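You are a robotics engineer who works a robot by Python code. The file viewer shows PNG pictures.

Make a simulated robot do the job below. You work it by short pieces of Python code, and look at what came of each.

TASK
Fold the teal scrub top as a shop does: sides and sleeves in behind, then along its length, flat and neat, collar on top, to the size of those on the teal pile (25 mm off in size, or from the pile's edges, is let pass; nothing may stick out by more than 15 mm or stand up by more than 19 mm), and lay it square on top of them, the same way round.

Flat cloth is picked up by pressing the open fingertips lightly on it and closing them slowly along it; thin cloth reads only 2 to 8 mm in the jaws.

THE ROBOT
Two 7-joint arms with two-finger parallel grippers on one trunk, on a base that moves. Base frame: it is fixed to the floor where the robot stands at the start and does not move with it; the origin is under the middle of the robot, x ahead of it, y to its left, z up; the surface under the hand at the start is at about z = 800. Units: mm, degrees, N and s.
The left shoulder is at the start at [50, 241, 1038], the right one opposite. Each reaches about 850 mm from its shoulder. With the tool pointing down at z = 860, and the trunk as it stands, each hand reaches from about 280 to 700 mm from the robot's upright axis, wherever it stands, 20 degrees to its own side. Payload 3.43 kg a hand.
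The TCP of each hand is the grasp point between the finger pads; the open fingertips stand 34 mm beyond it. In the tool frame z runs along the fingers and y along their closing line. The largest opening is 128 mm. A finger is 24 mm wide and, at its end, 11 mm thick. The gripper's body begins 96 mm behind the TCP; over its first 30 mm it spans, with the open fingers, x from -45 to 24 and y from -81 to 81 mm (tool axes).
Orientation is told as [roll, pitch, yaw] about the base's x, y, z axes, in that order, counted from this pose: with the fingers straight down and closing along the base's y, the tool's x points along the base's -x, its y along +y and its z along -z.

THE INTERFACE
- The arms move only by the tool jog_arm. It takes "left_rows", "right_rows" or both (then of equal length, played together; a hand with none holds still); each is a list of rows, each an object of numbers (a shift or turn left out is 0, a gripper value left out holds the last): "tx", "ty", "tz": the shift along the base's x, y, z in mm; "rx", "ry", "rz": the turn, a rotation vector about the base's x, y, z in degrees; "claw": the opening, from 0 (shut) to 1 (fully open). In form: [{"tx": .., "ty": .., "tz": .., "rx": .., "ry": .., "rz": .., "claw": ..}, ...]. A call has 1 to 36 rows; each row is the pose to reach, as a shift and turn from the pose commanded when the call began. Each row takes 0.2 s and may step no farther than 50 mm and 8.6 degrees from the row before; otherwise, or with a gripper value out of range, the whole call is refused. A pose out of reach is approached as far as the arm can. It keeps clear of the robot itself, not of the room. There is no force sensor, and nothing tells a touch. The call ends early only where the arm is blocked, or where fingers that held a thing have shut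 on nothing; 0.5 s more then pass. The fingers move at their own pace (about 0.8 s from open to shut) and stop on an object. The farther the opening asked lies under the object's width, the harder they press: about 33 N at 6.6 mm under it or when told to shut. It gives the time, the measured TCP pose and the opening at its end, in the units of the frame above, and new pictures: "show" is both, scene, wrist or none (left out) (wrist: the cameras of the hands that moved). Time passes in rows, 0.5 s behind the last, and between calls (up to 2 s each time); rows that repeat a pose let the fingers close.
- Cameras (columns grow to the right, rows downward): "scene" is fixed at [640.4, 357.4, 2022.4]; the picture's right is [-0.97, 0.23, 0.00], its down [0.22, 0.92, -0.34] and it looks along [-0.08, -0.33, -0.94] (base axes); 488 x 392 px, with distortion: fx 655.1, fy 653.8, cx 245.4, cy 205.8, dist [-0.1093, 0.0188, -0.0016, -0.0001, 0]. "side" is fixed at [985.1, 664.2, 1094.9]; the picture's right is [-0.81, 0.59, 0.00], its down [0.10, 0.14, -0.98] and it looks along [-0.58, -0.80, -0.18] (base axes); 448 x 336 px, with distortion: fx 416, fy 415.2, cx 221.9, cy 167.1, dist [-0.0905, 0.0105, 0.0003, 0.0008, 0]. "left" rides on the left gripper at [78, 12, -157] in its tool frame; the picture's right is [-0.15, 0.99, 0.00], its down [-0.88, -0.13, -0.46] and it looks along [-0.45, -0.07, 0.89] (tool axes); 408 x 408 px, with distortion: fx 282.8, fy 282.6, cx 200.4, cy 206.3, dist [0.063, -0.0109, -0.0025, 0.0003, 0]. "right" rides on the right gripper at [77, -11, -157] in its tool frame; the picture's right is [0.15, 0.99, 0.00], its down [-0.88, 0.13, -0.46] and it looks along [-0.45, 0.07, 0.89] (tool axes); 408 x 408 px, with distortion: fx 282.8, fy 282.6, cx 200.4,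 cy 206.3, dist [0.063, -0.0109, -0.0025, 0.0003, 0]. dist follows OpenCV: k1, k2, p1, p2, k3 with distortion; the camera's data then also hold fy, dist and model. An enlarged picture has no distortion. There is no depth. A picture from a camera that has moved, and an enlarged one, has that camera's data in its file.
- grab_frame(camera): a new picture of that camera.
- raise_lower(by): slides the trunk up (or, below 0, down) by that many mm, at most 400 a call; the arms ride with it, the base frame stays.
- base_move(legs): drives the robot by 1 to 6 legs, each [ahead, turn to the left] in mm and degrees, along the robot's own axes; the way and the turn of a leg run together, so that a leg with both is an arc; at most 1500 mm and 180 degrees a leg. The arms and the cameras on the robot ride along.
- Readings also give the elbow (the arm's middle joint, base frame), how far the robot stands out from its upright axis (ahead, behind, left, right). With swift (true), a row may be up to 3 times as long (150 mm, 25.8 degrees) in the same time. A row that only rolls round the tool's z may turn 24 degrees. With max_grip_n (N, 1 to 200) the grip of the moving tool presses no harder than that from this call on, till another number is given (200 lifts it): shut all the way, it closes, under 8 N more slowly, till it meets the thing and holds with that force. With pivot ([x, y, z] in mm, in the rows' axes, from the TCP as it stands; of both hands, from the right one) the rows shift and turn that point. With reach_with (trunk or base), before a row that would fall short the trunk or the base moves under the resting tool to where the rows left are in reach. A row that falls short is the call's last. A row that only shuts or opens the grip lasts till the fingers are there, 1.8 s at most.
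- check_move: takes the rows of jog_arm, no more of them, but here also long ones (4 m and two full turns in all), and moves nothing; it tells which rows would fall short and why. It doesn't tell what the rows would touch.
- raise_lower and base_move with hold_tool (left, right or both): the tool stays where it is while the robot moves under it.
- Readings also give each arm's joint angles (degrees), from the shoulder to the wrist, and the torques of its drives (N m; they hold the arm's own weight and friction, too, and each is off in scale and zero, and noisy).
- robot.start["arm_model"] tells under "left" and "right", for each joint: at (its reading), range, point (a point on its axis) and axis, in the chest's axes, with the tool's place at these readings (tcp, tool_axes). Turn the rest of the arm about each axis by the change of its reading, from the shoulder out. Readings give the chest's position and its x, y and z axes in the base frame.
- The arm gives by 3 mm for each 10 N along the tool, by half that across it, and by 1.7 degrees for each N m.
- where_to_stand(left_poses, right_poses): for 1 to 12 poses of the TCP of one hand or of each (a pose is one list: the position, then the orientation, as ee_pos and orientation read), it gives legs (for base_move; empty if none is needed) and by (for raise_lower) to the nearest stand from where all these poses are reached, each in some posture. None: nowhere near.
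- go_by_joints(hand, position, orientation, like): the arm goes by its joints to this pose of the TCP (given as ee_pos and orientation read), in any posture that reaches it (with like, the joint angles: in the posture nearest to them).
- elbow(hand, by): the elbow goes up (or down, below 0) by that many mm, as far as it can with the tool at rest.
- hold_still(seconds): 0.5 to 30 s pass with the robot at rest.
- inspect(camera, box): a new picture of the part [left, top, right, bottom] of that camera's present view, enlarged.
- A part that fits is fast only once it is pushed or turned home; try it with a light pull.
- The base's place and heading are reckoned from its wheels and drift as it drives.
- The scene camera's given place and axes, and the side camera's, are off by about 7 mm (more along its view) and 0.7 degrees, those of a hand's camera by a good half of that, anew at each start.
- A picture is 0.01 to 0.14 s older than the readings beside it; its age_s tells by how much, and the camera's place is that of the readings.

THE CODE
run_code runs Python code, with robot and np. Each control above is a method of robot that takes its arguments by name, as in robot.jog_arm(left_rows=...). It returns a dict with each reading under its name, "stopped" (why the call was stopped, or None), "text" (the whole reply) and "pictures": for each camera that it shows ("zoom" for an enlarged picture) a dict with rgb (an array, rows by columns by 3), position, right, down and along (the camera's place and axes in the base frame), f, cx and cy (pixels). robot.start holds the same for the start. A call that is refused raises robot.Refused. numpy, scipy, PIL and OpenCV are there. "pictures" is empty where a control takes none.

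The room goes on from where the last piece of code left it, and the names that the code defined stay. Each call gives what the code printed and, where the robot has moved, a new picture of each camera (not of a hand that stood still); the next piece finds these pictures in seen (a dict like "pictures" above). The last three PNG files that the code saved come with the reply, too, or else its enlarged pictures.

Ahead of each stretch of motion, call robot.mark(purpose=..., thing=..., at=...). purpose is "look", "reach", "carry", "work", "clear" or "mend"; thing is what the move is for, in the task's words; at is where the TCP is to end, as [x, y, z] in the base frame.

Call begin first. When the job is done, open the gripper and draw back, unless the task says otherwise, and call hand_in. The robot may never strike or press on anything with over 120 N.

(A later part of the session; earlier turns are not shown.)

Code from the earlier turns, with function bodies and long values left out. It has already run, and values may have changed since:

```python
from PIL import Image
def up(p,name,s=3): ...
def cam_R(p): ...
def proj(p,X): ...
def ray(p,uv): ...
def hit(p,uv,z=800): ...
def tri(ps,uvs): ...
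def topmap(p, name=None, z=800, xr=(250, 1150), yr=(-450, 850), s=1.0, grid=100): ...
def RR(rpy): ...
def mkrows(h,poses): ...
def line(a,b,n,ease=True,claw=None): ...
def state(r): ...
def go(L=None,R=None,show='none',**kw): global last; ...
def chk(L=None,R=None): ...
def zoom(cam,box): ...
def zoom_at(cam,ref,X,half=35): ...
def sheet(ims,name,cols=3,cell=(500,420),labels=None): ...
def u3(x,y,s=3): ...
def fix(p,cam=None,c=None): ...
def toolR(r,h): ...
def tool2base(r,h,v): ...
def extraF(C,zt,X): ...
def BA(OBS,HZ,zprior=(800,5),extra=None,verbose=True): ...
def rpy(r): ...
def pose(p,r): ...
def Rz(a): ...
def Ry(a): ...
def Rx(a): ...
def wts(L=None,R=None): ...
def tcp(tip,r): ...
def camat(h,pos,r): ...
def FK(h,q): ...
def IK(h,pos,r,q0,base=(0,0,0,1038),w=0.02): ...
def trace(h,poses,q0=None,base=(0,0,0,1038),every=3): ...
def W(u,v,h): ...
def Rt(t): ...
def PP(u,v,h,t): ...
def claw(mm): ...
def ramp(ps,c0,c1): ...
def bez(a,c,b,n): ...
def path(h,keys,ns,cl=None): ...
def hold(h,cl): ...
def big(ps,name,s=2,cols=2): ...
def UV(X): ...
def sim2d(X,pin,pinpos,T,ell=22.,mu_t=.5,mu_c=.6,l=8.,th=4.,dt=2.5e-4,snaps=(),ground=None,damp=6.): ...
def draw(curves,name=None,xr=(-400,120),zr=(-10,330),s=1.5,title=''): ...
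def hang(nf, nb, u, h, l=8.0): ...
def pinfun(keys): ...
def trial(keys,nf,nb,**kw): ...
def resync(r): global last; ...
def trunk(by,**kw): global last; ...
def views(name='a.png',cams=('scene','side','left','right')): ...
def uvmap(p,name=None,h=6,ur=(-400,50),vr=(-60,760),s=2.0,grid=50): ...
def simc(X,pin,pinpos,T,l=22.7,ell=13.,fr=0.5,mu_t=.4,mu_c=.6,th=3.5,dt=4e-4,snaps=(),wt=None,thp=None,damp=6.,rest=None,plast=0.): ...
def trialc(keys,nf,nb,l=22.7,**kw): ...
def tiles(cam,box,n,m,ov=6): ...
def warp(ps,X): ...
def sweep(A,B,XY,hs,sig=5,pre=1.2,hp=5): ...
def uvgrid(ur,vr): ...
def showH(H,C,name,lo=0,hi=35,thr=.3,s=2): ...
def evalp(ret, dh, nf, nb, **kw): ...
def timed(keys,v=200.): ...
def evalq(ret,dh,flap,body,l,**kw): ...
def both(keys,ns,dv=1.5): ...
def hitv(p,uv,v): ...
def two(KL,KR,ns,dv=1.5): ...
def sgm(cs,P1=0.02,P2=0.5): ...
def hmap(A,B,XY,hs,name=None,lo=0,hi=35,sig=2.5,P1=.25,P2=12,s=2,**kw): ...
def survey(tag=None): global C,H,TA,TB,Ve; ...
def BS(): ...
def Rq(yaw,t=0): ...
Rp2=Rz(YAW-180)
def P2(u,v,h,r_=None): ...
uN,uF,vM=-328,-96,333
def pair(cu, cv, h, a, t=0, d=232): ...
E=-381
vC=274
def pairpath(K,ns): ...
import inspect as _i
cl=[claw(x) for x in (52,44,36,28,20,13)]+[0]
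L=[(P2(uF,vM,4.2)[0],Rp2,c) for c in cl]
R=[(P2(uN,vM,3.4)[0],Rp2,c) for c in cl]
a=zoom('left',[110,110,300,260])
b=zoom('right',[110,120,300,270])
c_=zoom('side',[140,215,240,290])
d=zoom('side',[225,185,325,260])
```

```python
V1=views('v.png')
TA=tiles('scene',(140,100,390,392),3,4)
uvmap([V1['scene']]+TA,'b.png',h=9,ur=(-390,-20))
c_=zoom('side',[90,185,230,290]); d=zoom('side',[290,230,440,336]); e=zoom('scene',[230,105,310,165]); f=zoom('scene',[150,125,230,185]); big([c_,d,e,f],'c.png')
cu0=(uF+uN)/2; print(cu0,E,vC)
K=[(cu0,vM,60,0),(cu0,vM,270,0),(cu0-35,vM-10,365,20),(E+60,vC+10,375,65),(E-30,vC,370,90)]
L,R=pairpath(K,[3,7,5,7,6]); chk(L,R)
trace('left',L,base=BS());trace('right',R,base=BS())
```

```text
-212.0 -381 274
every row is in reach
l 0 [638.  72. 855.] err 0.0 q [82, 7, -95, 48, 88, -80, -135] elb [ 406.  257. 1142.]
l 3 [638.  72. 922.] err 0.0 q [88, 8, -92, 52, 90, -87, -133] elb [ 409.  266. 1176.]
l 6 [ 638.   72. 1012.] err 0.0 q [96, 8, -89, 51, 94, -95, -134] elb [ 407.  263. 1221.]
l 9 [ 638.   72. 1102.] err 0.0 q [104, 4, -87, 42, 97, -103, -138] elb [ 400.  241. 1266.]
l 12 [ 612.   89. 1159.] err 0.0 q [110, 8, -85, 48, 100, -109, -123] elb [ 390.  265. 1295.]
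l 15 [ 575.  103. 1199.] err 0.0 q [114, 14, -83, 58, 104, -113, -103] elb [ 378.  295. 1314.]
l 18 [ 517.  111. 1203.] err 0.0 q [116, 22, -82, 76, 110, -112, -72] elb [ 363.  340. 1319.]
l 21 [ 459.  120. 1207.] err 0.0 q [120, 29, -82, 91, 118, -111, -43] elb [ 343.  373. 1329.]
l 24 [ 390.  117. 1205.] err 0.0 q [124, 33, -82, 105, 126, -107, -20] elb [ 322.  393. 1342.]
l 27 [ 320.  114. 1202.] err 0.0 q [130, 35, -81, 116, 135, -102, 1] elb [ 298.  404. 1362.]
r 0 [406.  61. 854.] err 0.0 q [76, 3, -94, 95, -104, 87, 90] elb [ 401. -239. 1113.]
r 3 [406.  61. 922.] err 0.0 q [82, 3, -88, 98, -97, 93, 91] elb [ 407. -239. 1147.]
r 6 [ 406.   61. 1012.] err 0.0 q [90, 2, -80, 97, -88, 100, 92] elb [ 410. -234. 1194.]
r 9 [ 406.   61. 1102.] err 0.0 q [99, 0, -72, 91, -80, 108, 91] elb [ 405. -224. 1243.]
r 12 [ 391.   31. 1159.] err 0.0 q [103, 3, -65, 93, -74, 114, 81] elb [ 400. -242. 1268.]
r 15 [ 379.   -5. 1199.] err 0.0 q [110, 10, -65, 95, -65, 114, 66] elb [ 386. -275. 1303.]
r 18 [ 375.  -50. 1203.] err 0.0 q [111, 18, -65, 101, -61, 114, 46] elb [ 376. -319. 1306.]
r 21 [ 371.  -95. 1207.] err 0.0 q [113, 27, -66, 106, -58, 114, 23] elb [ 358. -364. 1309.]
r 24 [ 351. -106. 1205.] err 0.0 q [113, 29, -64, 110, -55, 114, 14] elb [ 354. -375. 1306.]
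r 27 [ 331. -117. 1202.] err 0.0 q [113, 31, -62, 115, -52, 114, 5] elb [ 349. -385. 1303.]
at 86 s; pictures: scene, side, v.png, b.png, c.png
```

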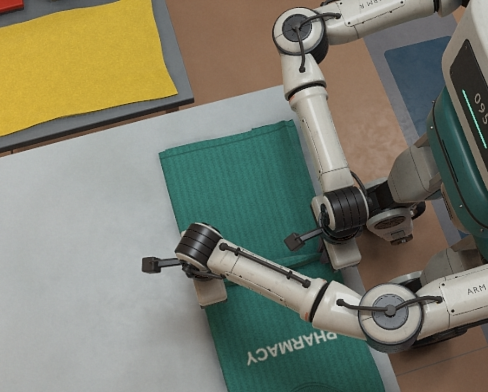

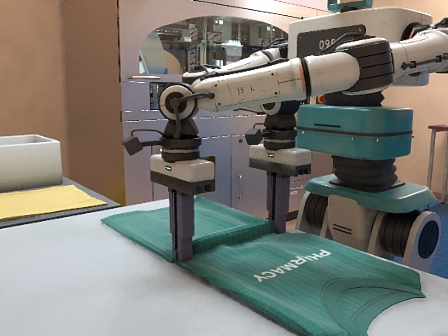

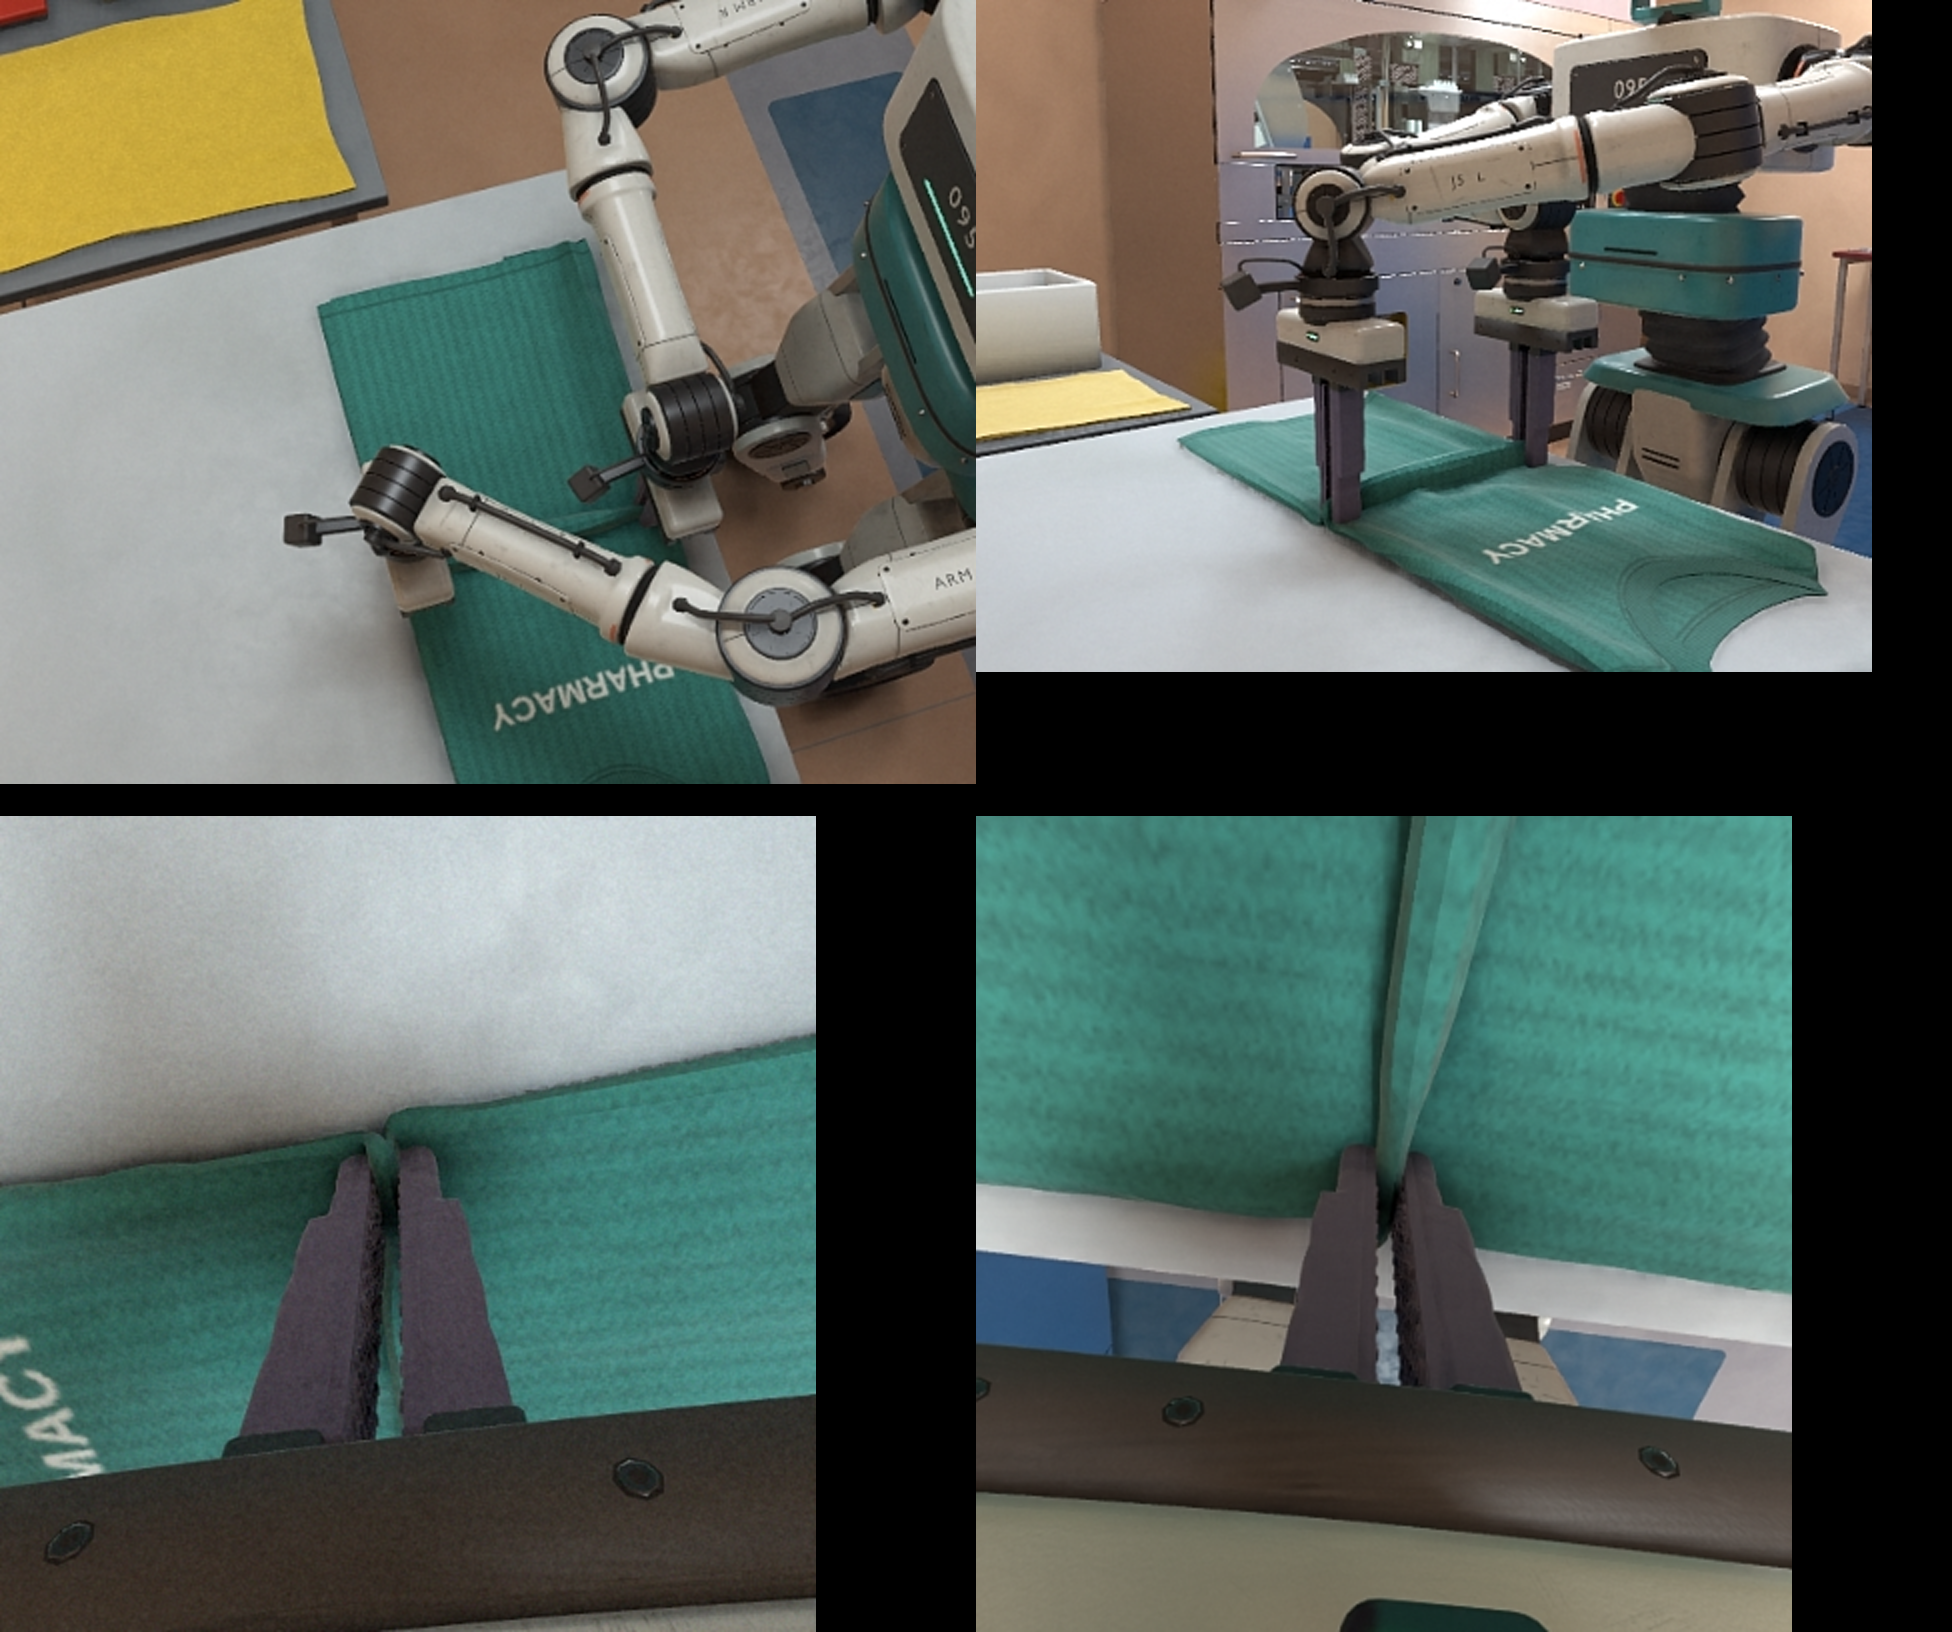

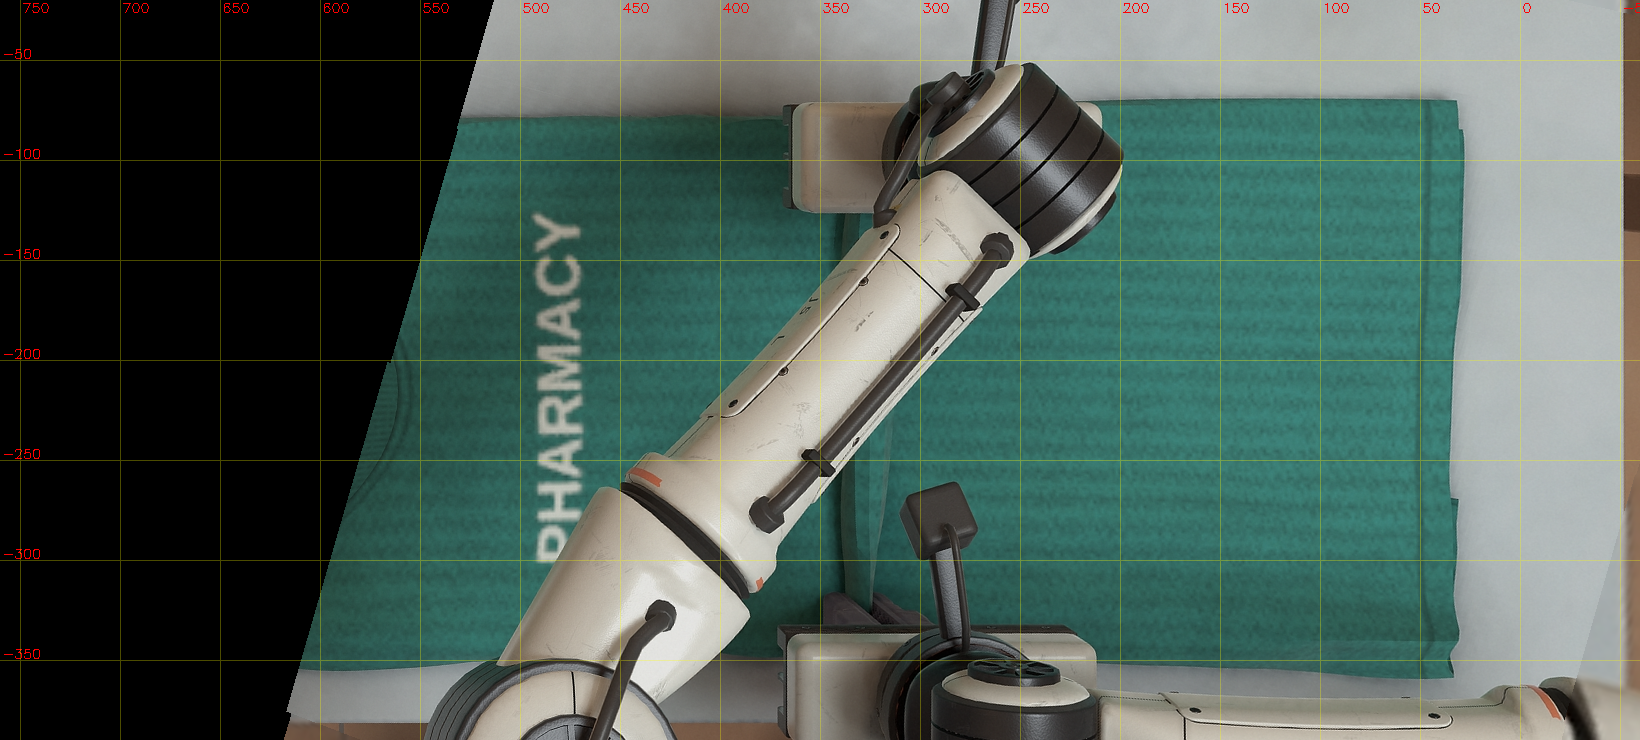

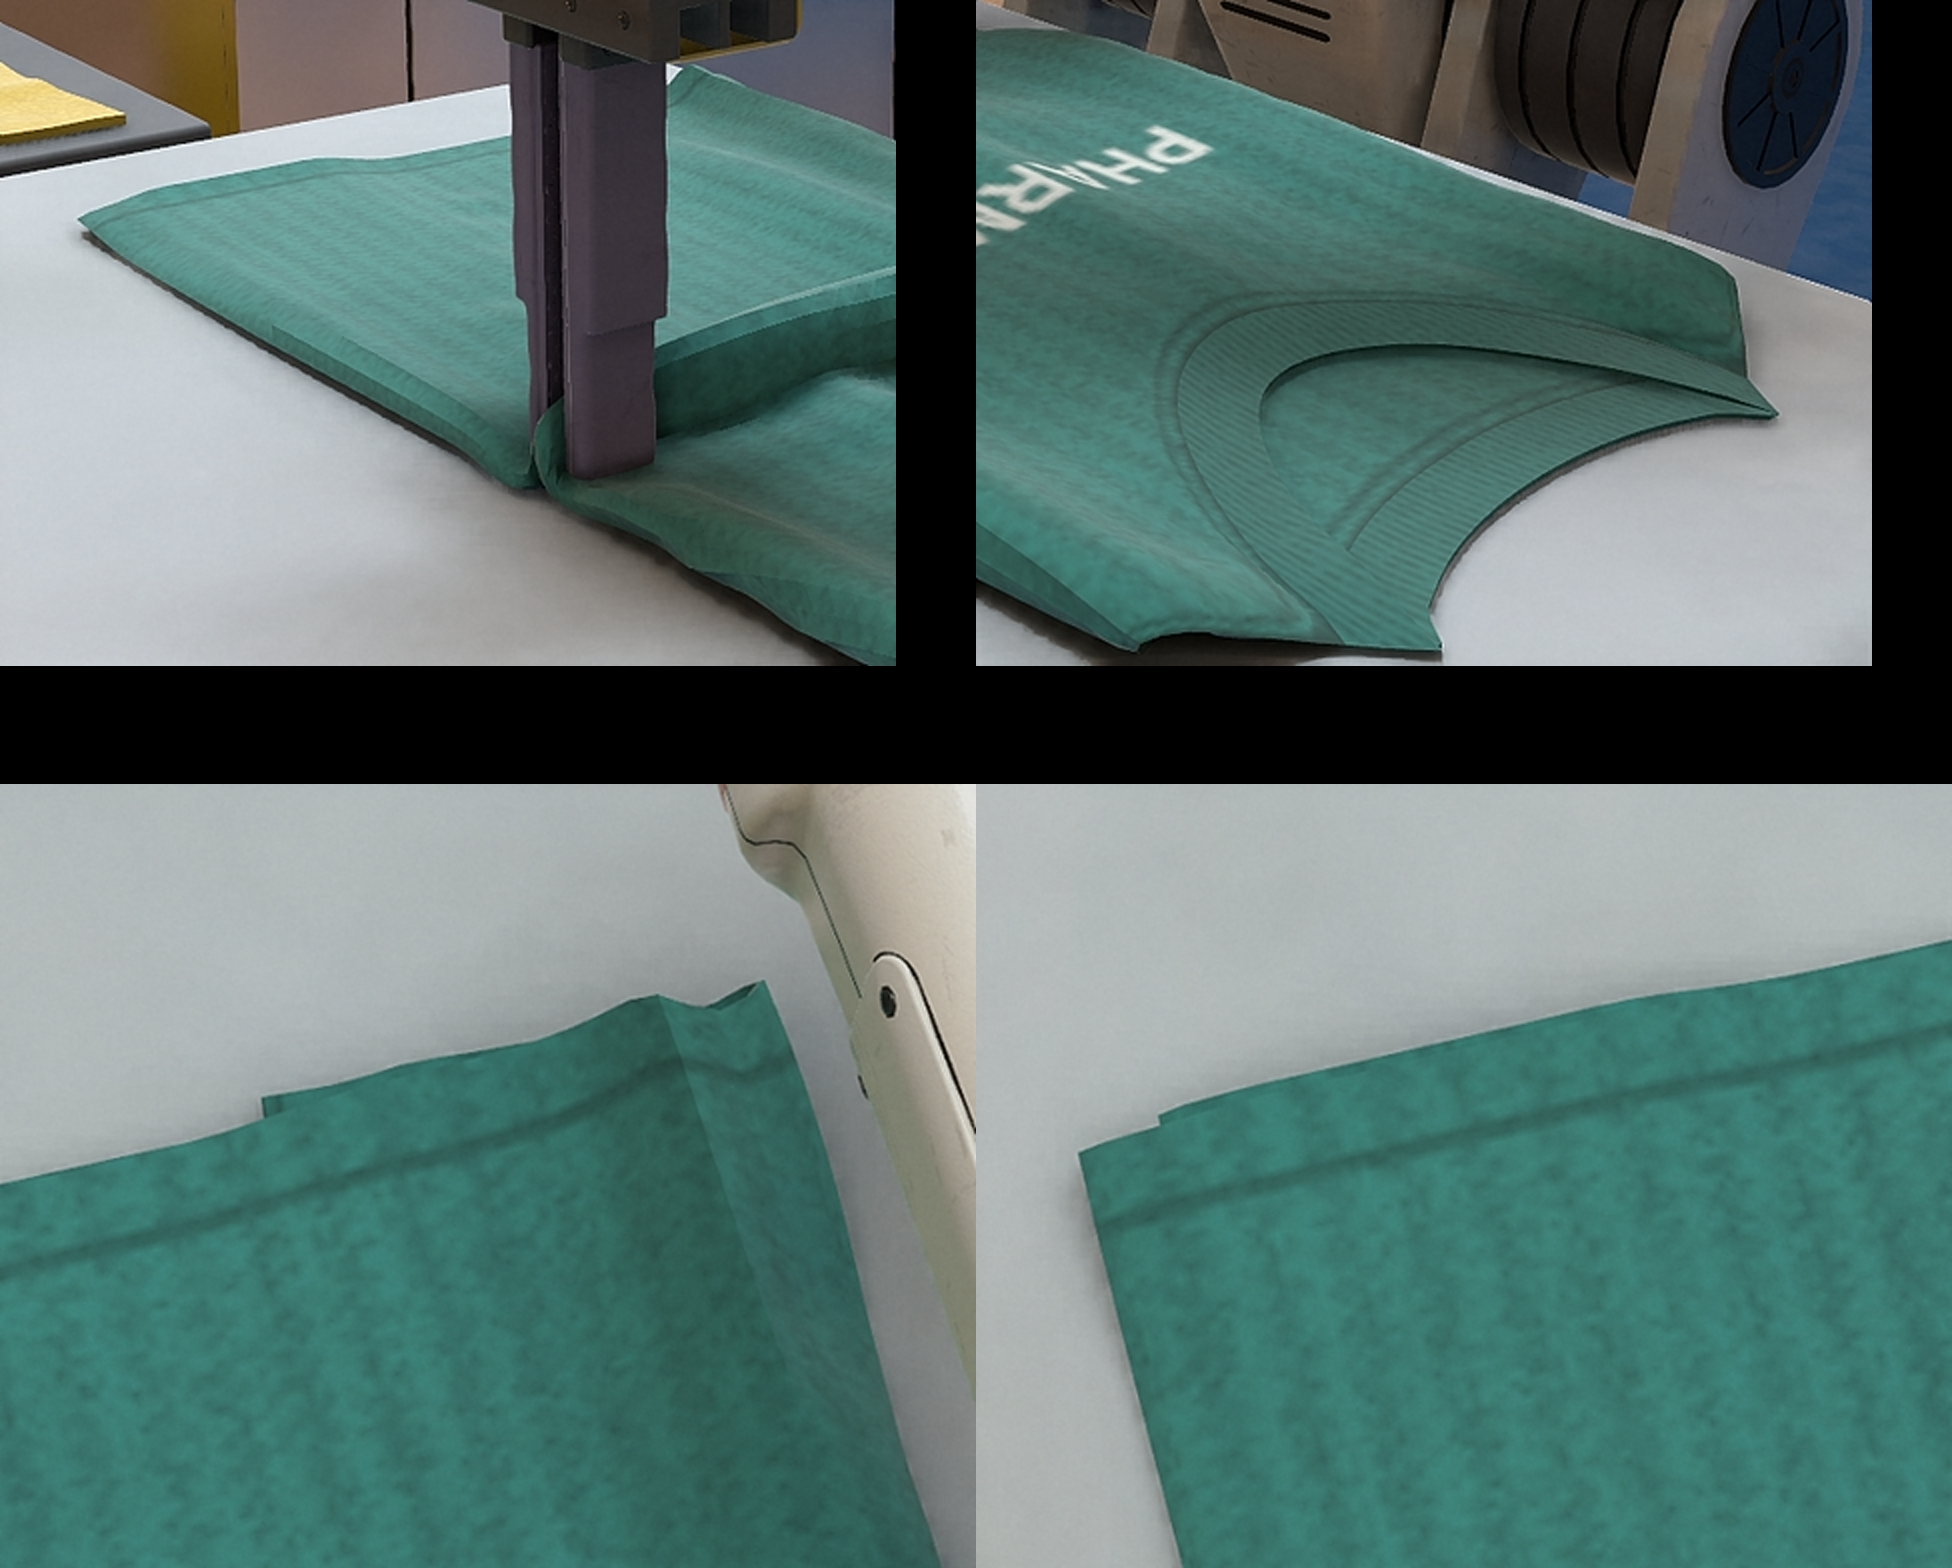

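```python
robot.mark(purpose='work',thing='teal scrub top, fold along its length',at=[float(x) for x in pair(E+277,vC,18,90)[0][0]])
K=[(cu0,vM,40,0),(cu0,vM,270,0)]
L,R=pairpath(K,[3,9]); r=go(L,R)
V2=views('v.png')
c_=zoom('side',[100,90,360,320]); Image.fromarray(c_['rgb']).resize((1040,920),Image.BICUBIC).save('c.png')
```

```text
left [637.6, 71.8, 1102.5] [0.1, -0.1, -177.3] open 7.2 | cmd [ 637.7   72.1 1102.2] | q [105.2, 3.7, -88.4, 41.9, 98.5, -103.0, -138.0] tq [16.63, 0.46, 4.04, -1.91, -0.22, -0.11, -0.01]
right [406.5, 61.4, 1102.2] [0.0, -0.3, -177.3] open 7.6 | cmd [ 406.    61.3 1102.2] | q [107.4, 2.4, -80.5, 90.7, -72.0, 99.5, 88.7] tq [8.6, 1.94, 5.97, -0.6, -0.19, -0.13, -0.09]
t 89.0 stopped None chest [50.1, 0.2, 1186.4] base [48.3, 3.3, -0.1]
at 90 s; pictures: scene, right, left, side, v.png, c.png
```

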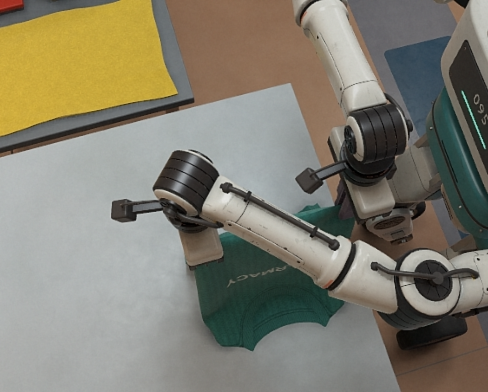

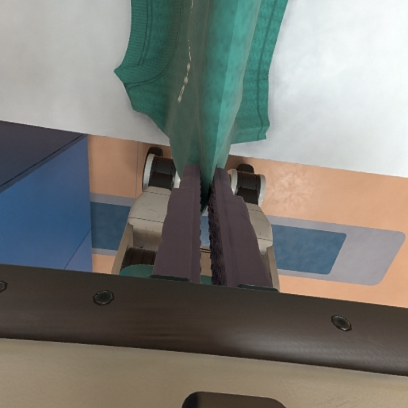

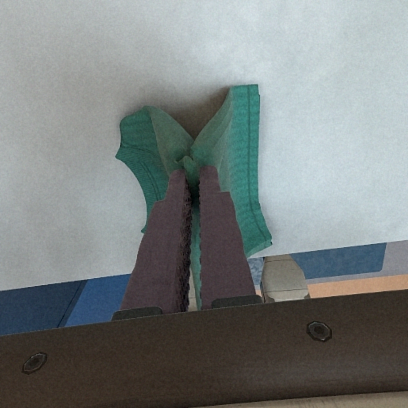

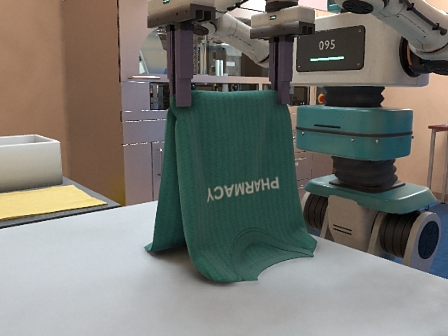

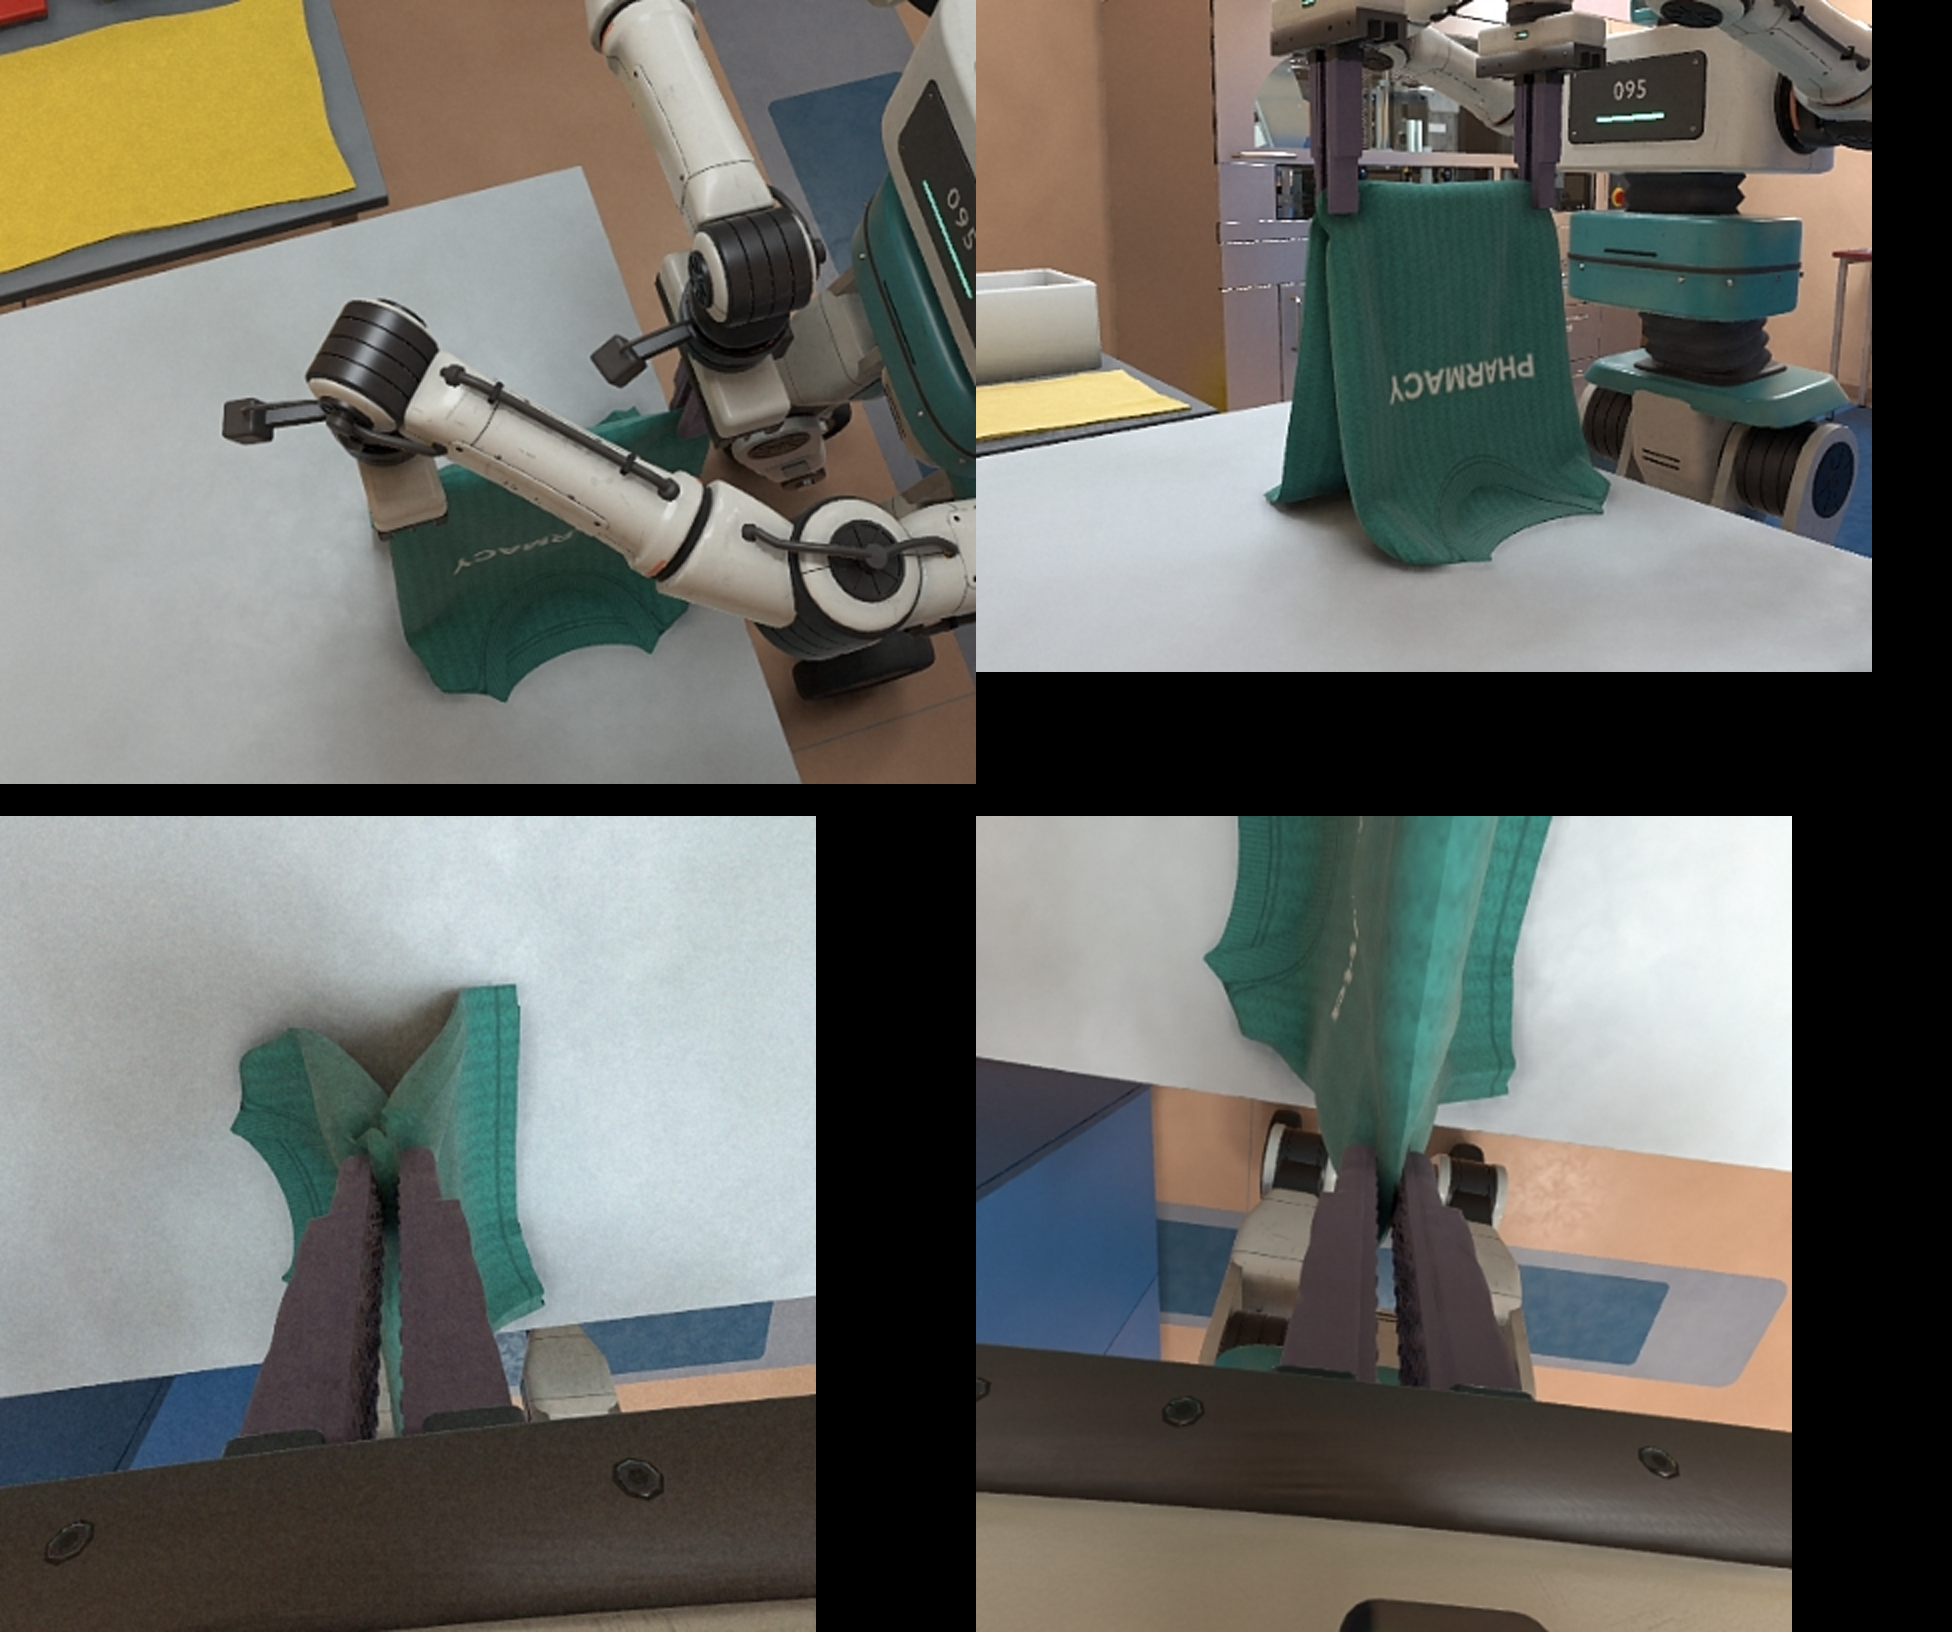

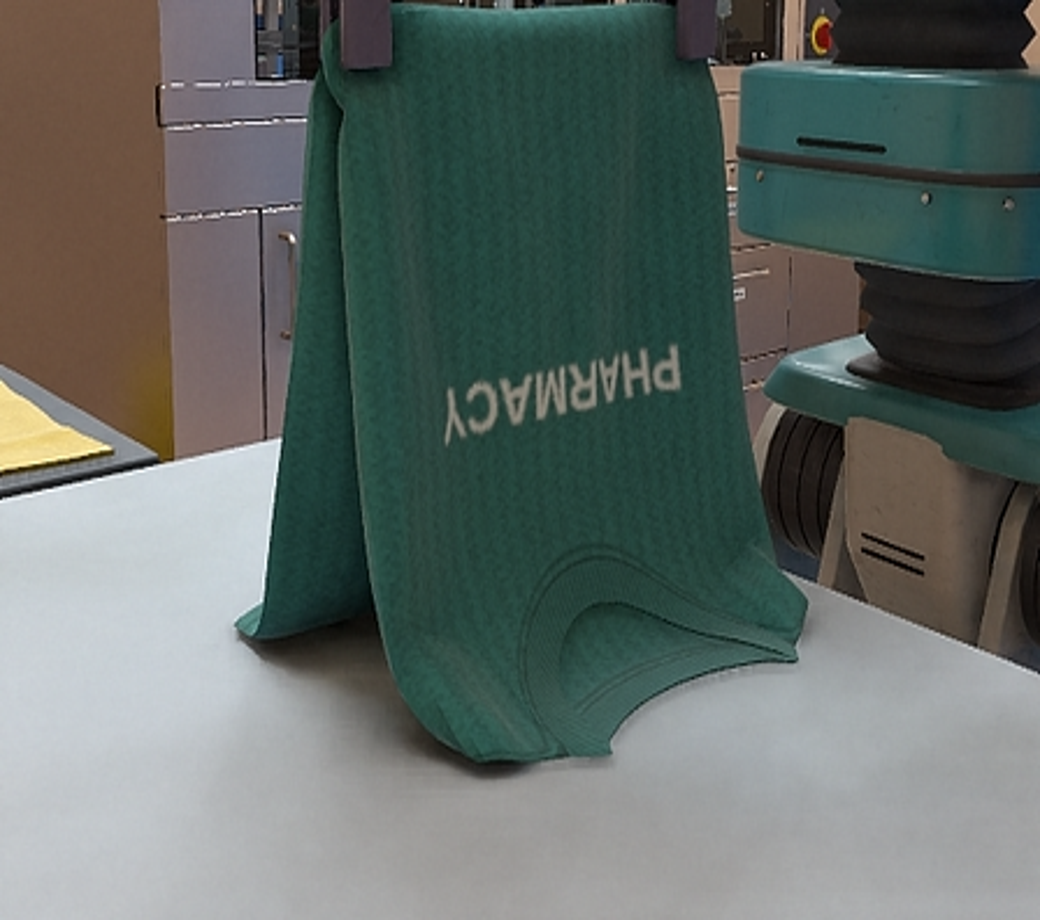

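```python
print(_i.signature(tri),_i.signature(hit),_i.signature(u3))
a=zoom('scene',[350,180,450,280]); b=zoom('side',[290,170,448,290]); big([a,b],'c.png')
S,D,Rr=fix(V2['scene']),fix(V2['side']),fix(V2['right'])
for z in(500,600,700,750): print(z,hit(S,(385,228),z).round(),hit(D,(313,210),z).round(),hit(Rr,(243,180),z).round(),hit(Rr,(152,163),z).round())
K=[(cu0-20,vM-5,345,10),(E+75,vC+15,360,58),(E-30,vC,355,90)]
L,R=pairpath(K,[4,8,7]); chk(L,R)
```

```text
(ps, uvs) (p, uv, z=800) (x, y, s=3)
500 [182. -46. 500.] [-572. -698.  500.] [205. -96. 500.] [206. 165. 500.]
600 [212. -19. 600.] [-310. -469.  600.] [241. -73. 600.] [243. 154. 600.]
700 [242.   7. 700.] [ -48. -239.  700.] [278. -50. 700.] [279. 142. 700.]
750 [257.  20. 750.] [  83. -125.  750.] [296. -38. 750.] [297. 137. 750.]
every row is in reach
at 90 s; pictures: scene, side, c.png
```

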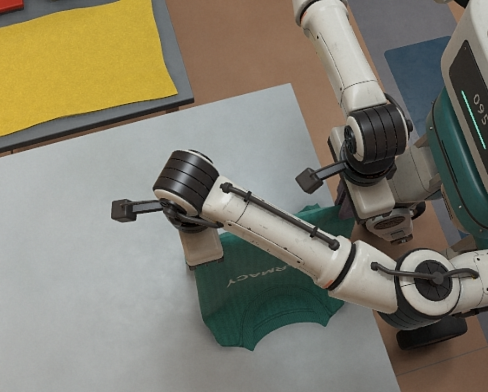

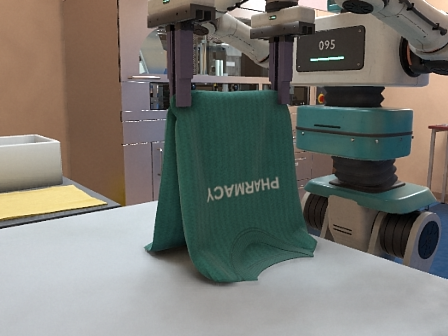

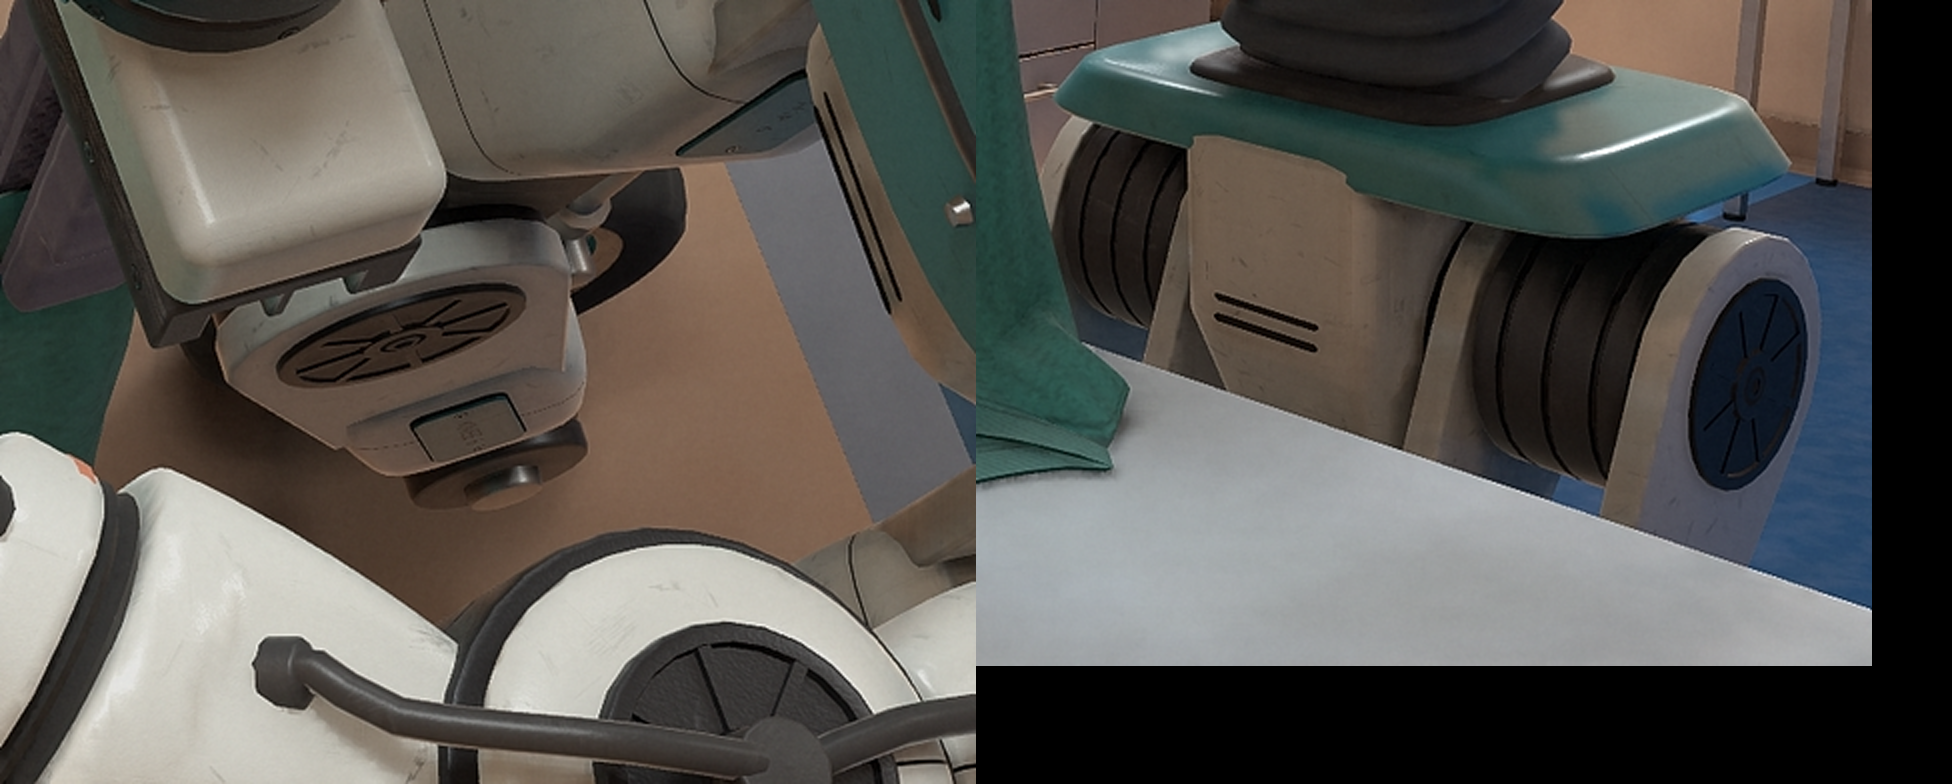

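```python
r=go(L,R)
V3=views('v.png')
c_=zoom('side',[170,30,400,290]); Image.fromarray(c_['rgb']).resize((920,1040),Image.BICUBIC).save('c.png')
```

```text
left [320.8, 114.6, 1186.5] [-0.1, 0.1, -87.5] open 7.2 | cmd [ 320.4  114.3 1187.2] | q [137.6, 36.3, -91.0, 118.4, 136.9, -95.3, -3.5] tq [7.79, -1.32, 4.68, -6.01, 0.0, -0.4, 0.0]
right [331.3, -117.6, 1187.5] [0.0, 0.0, -87.4] open 7.2 | cmd [ 331.2 -117.4 1187.2] | q [122.7, 35.4, -75.7, 117.1, -49.7, 104.8, -1.9] tq [7.3, -0.79, 4.5, -2.43, 0.0, -0.13, -0.11]
t 93.8 stopped None chest [49.8, 0.1, 1187.8] base [48.3, 3.4, -0.1]
at 98 s; pictures: scene, right, left, side, v.png, c.png
```

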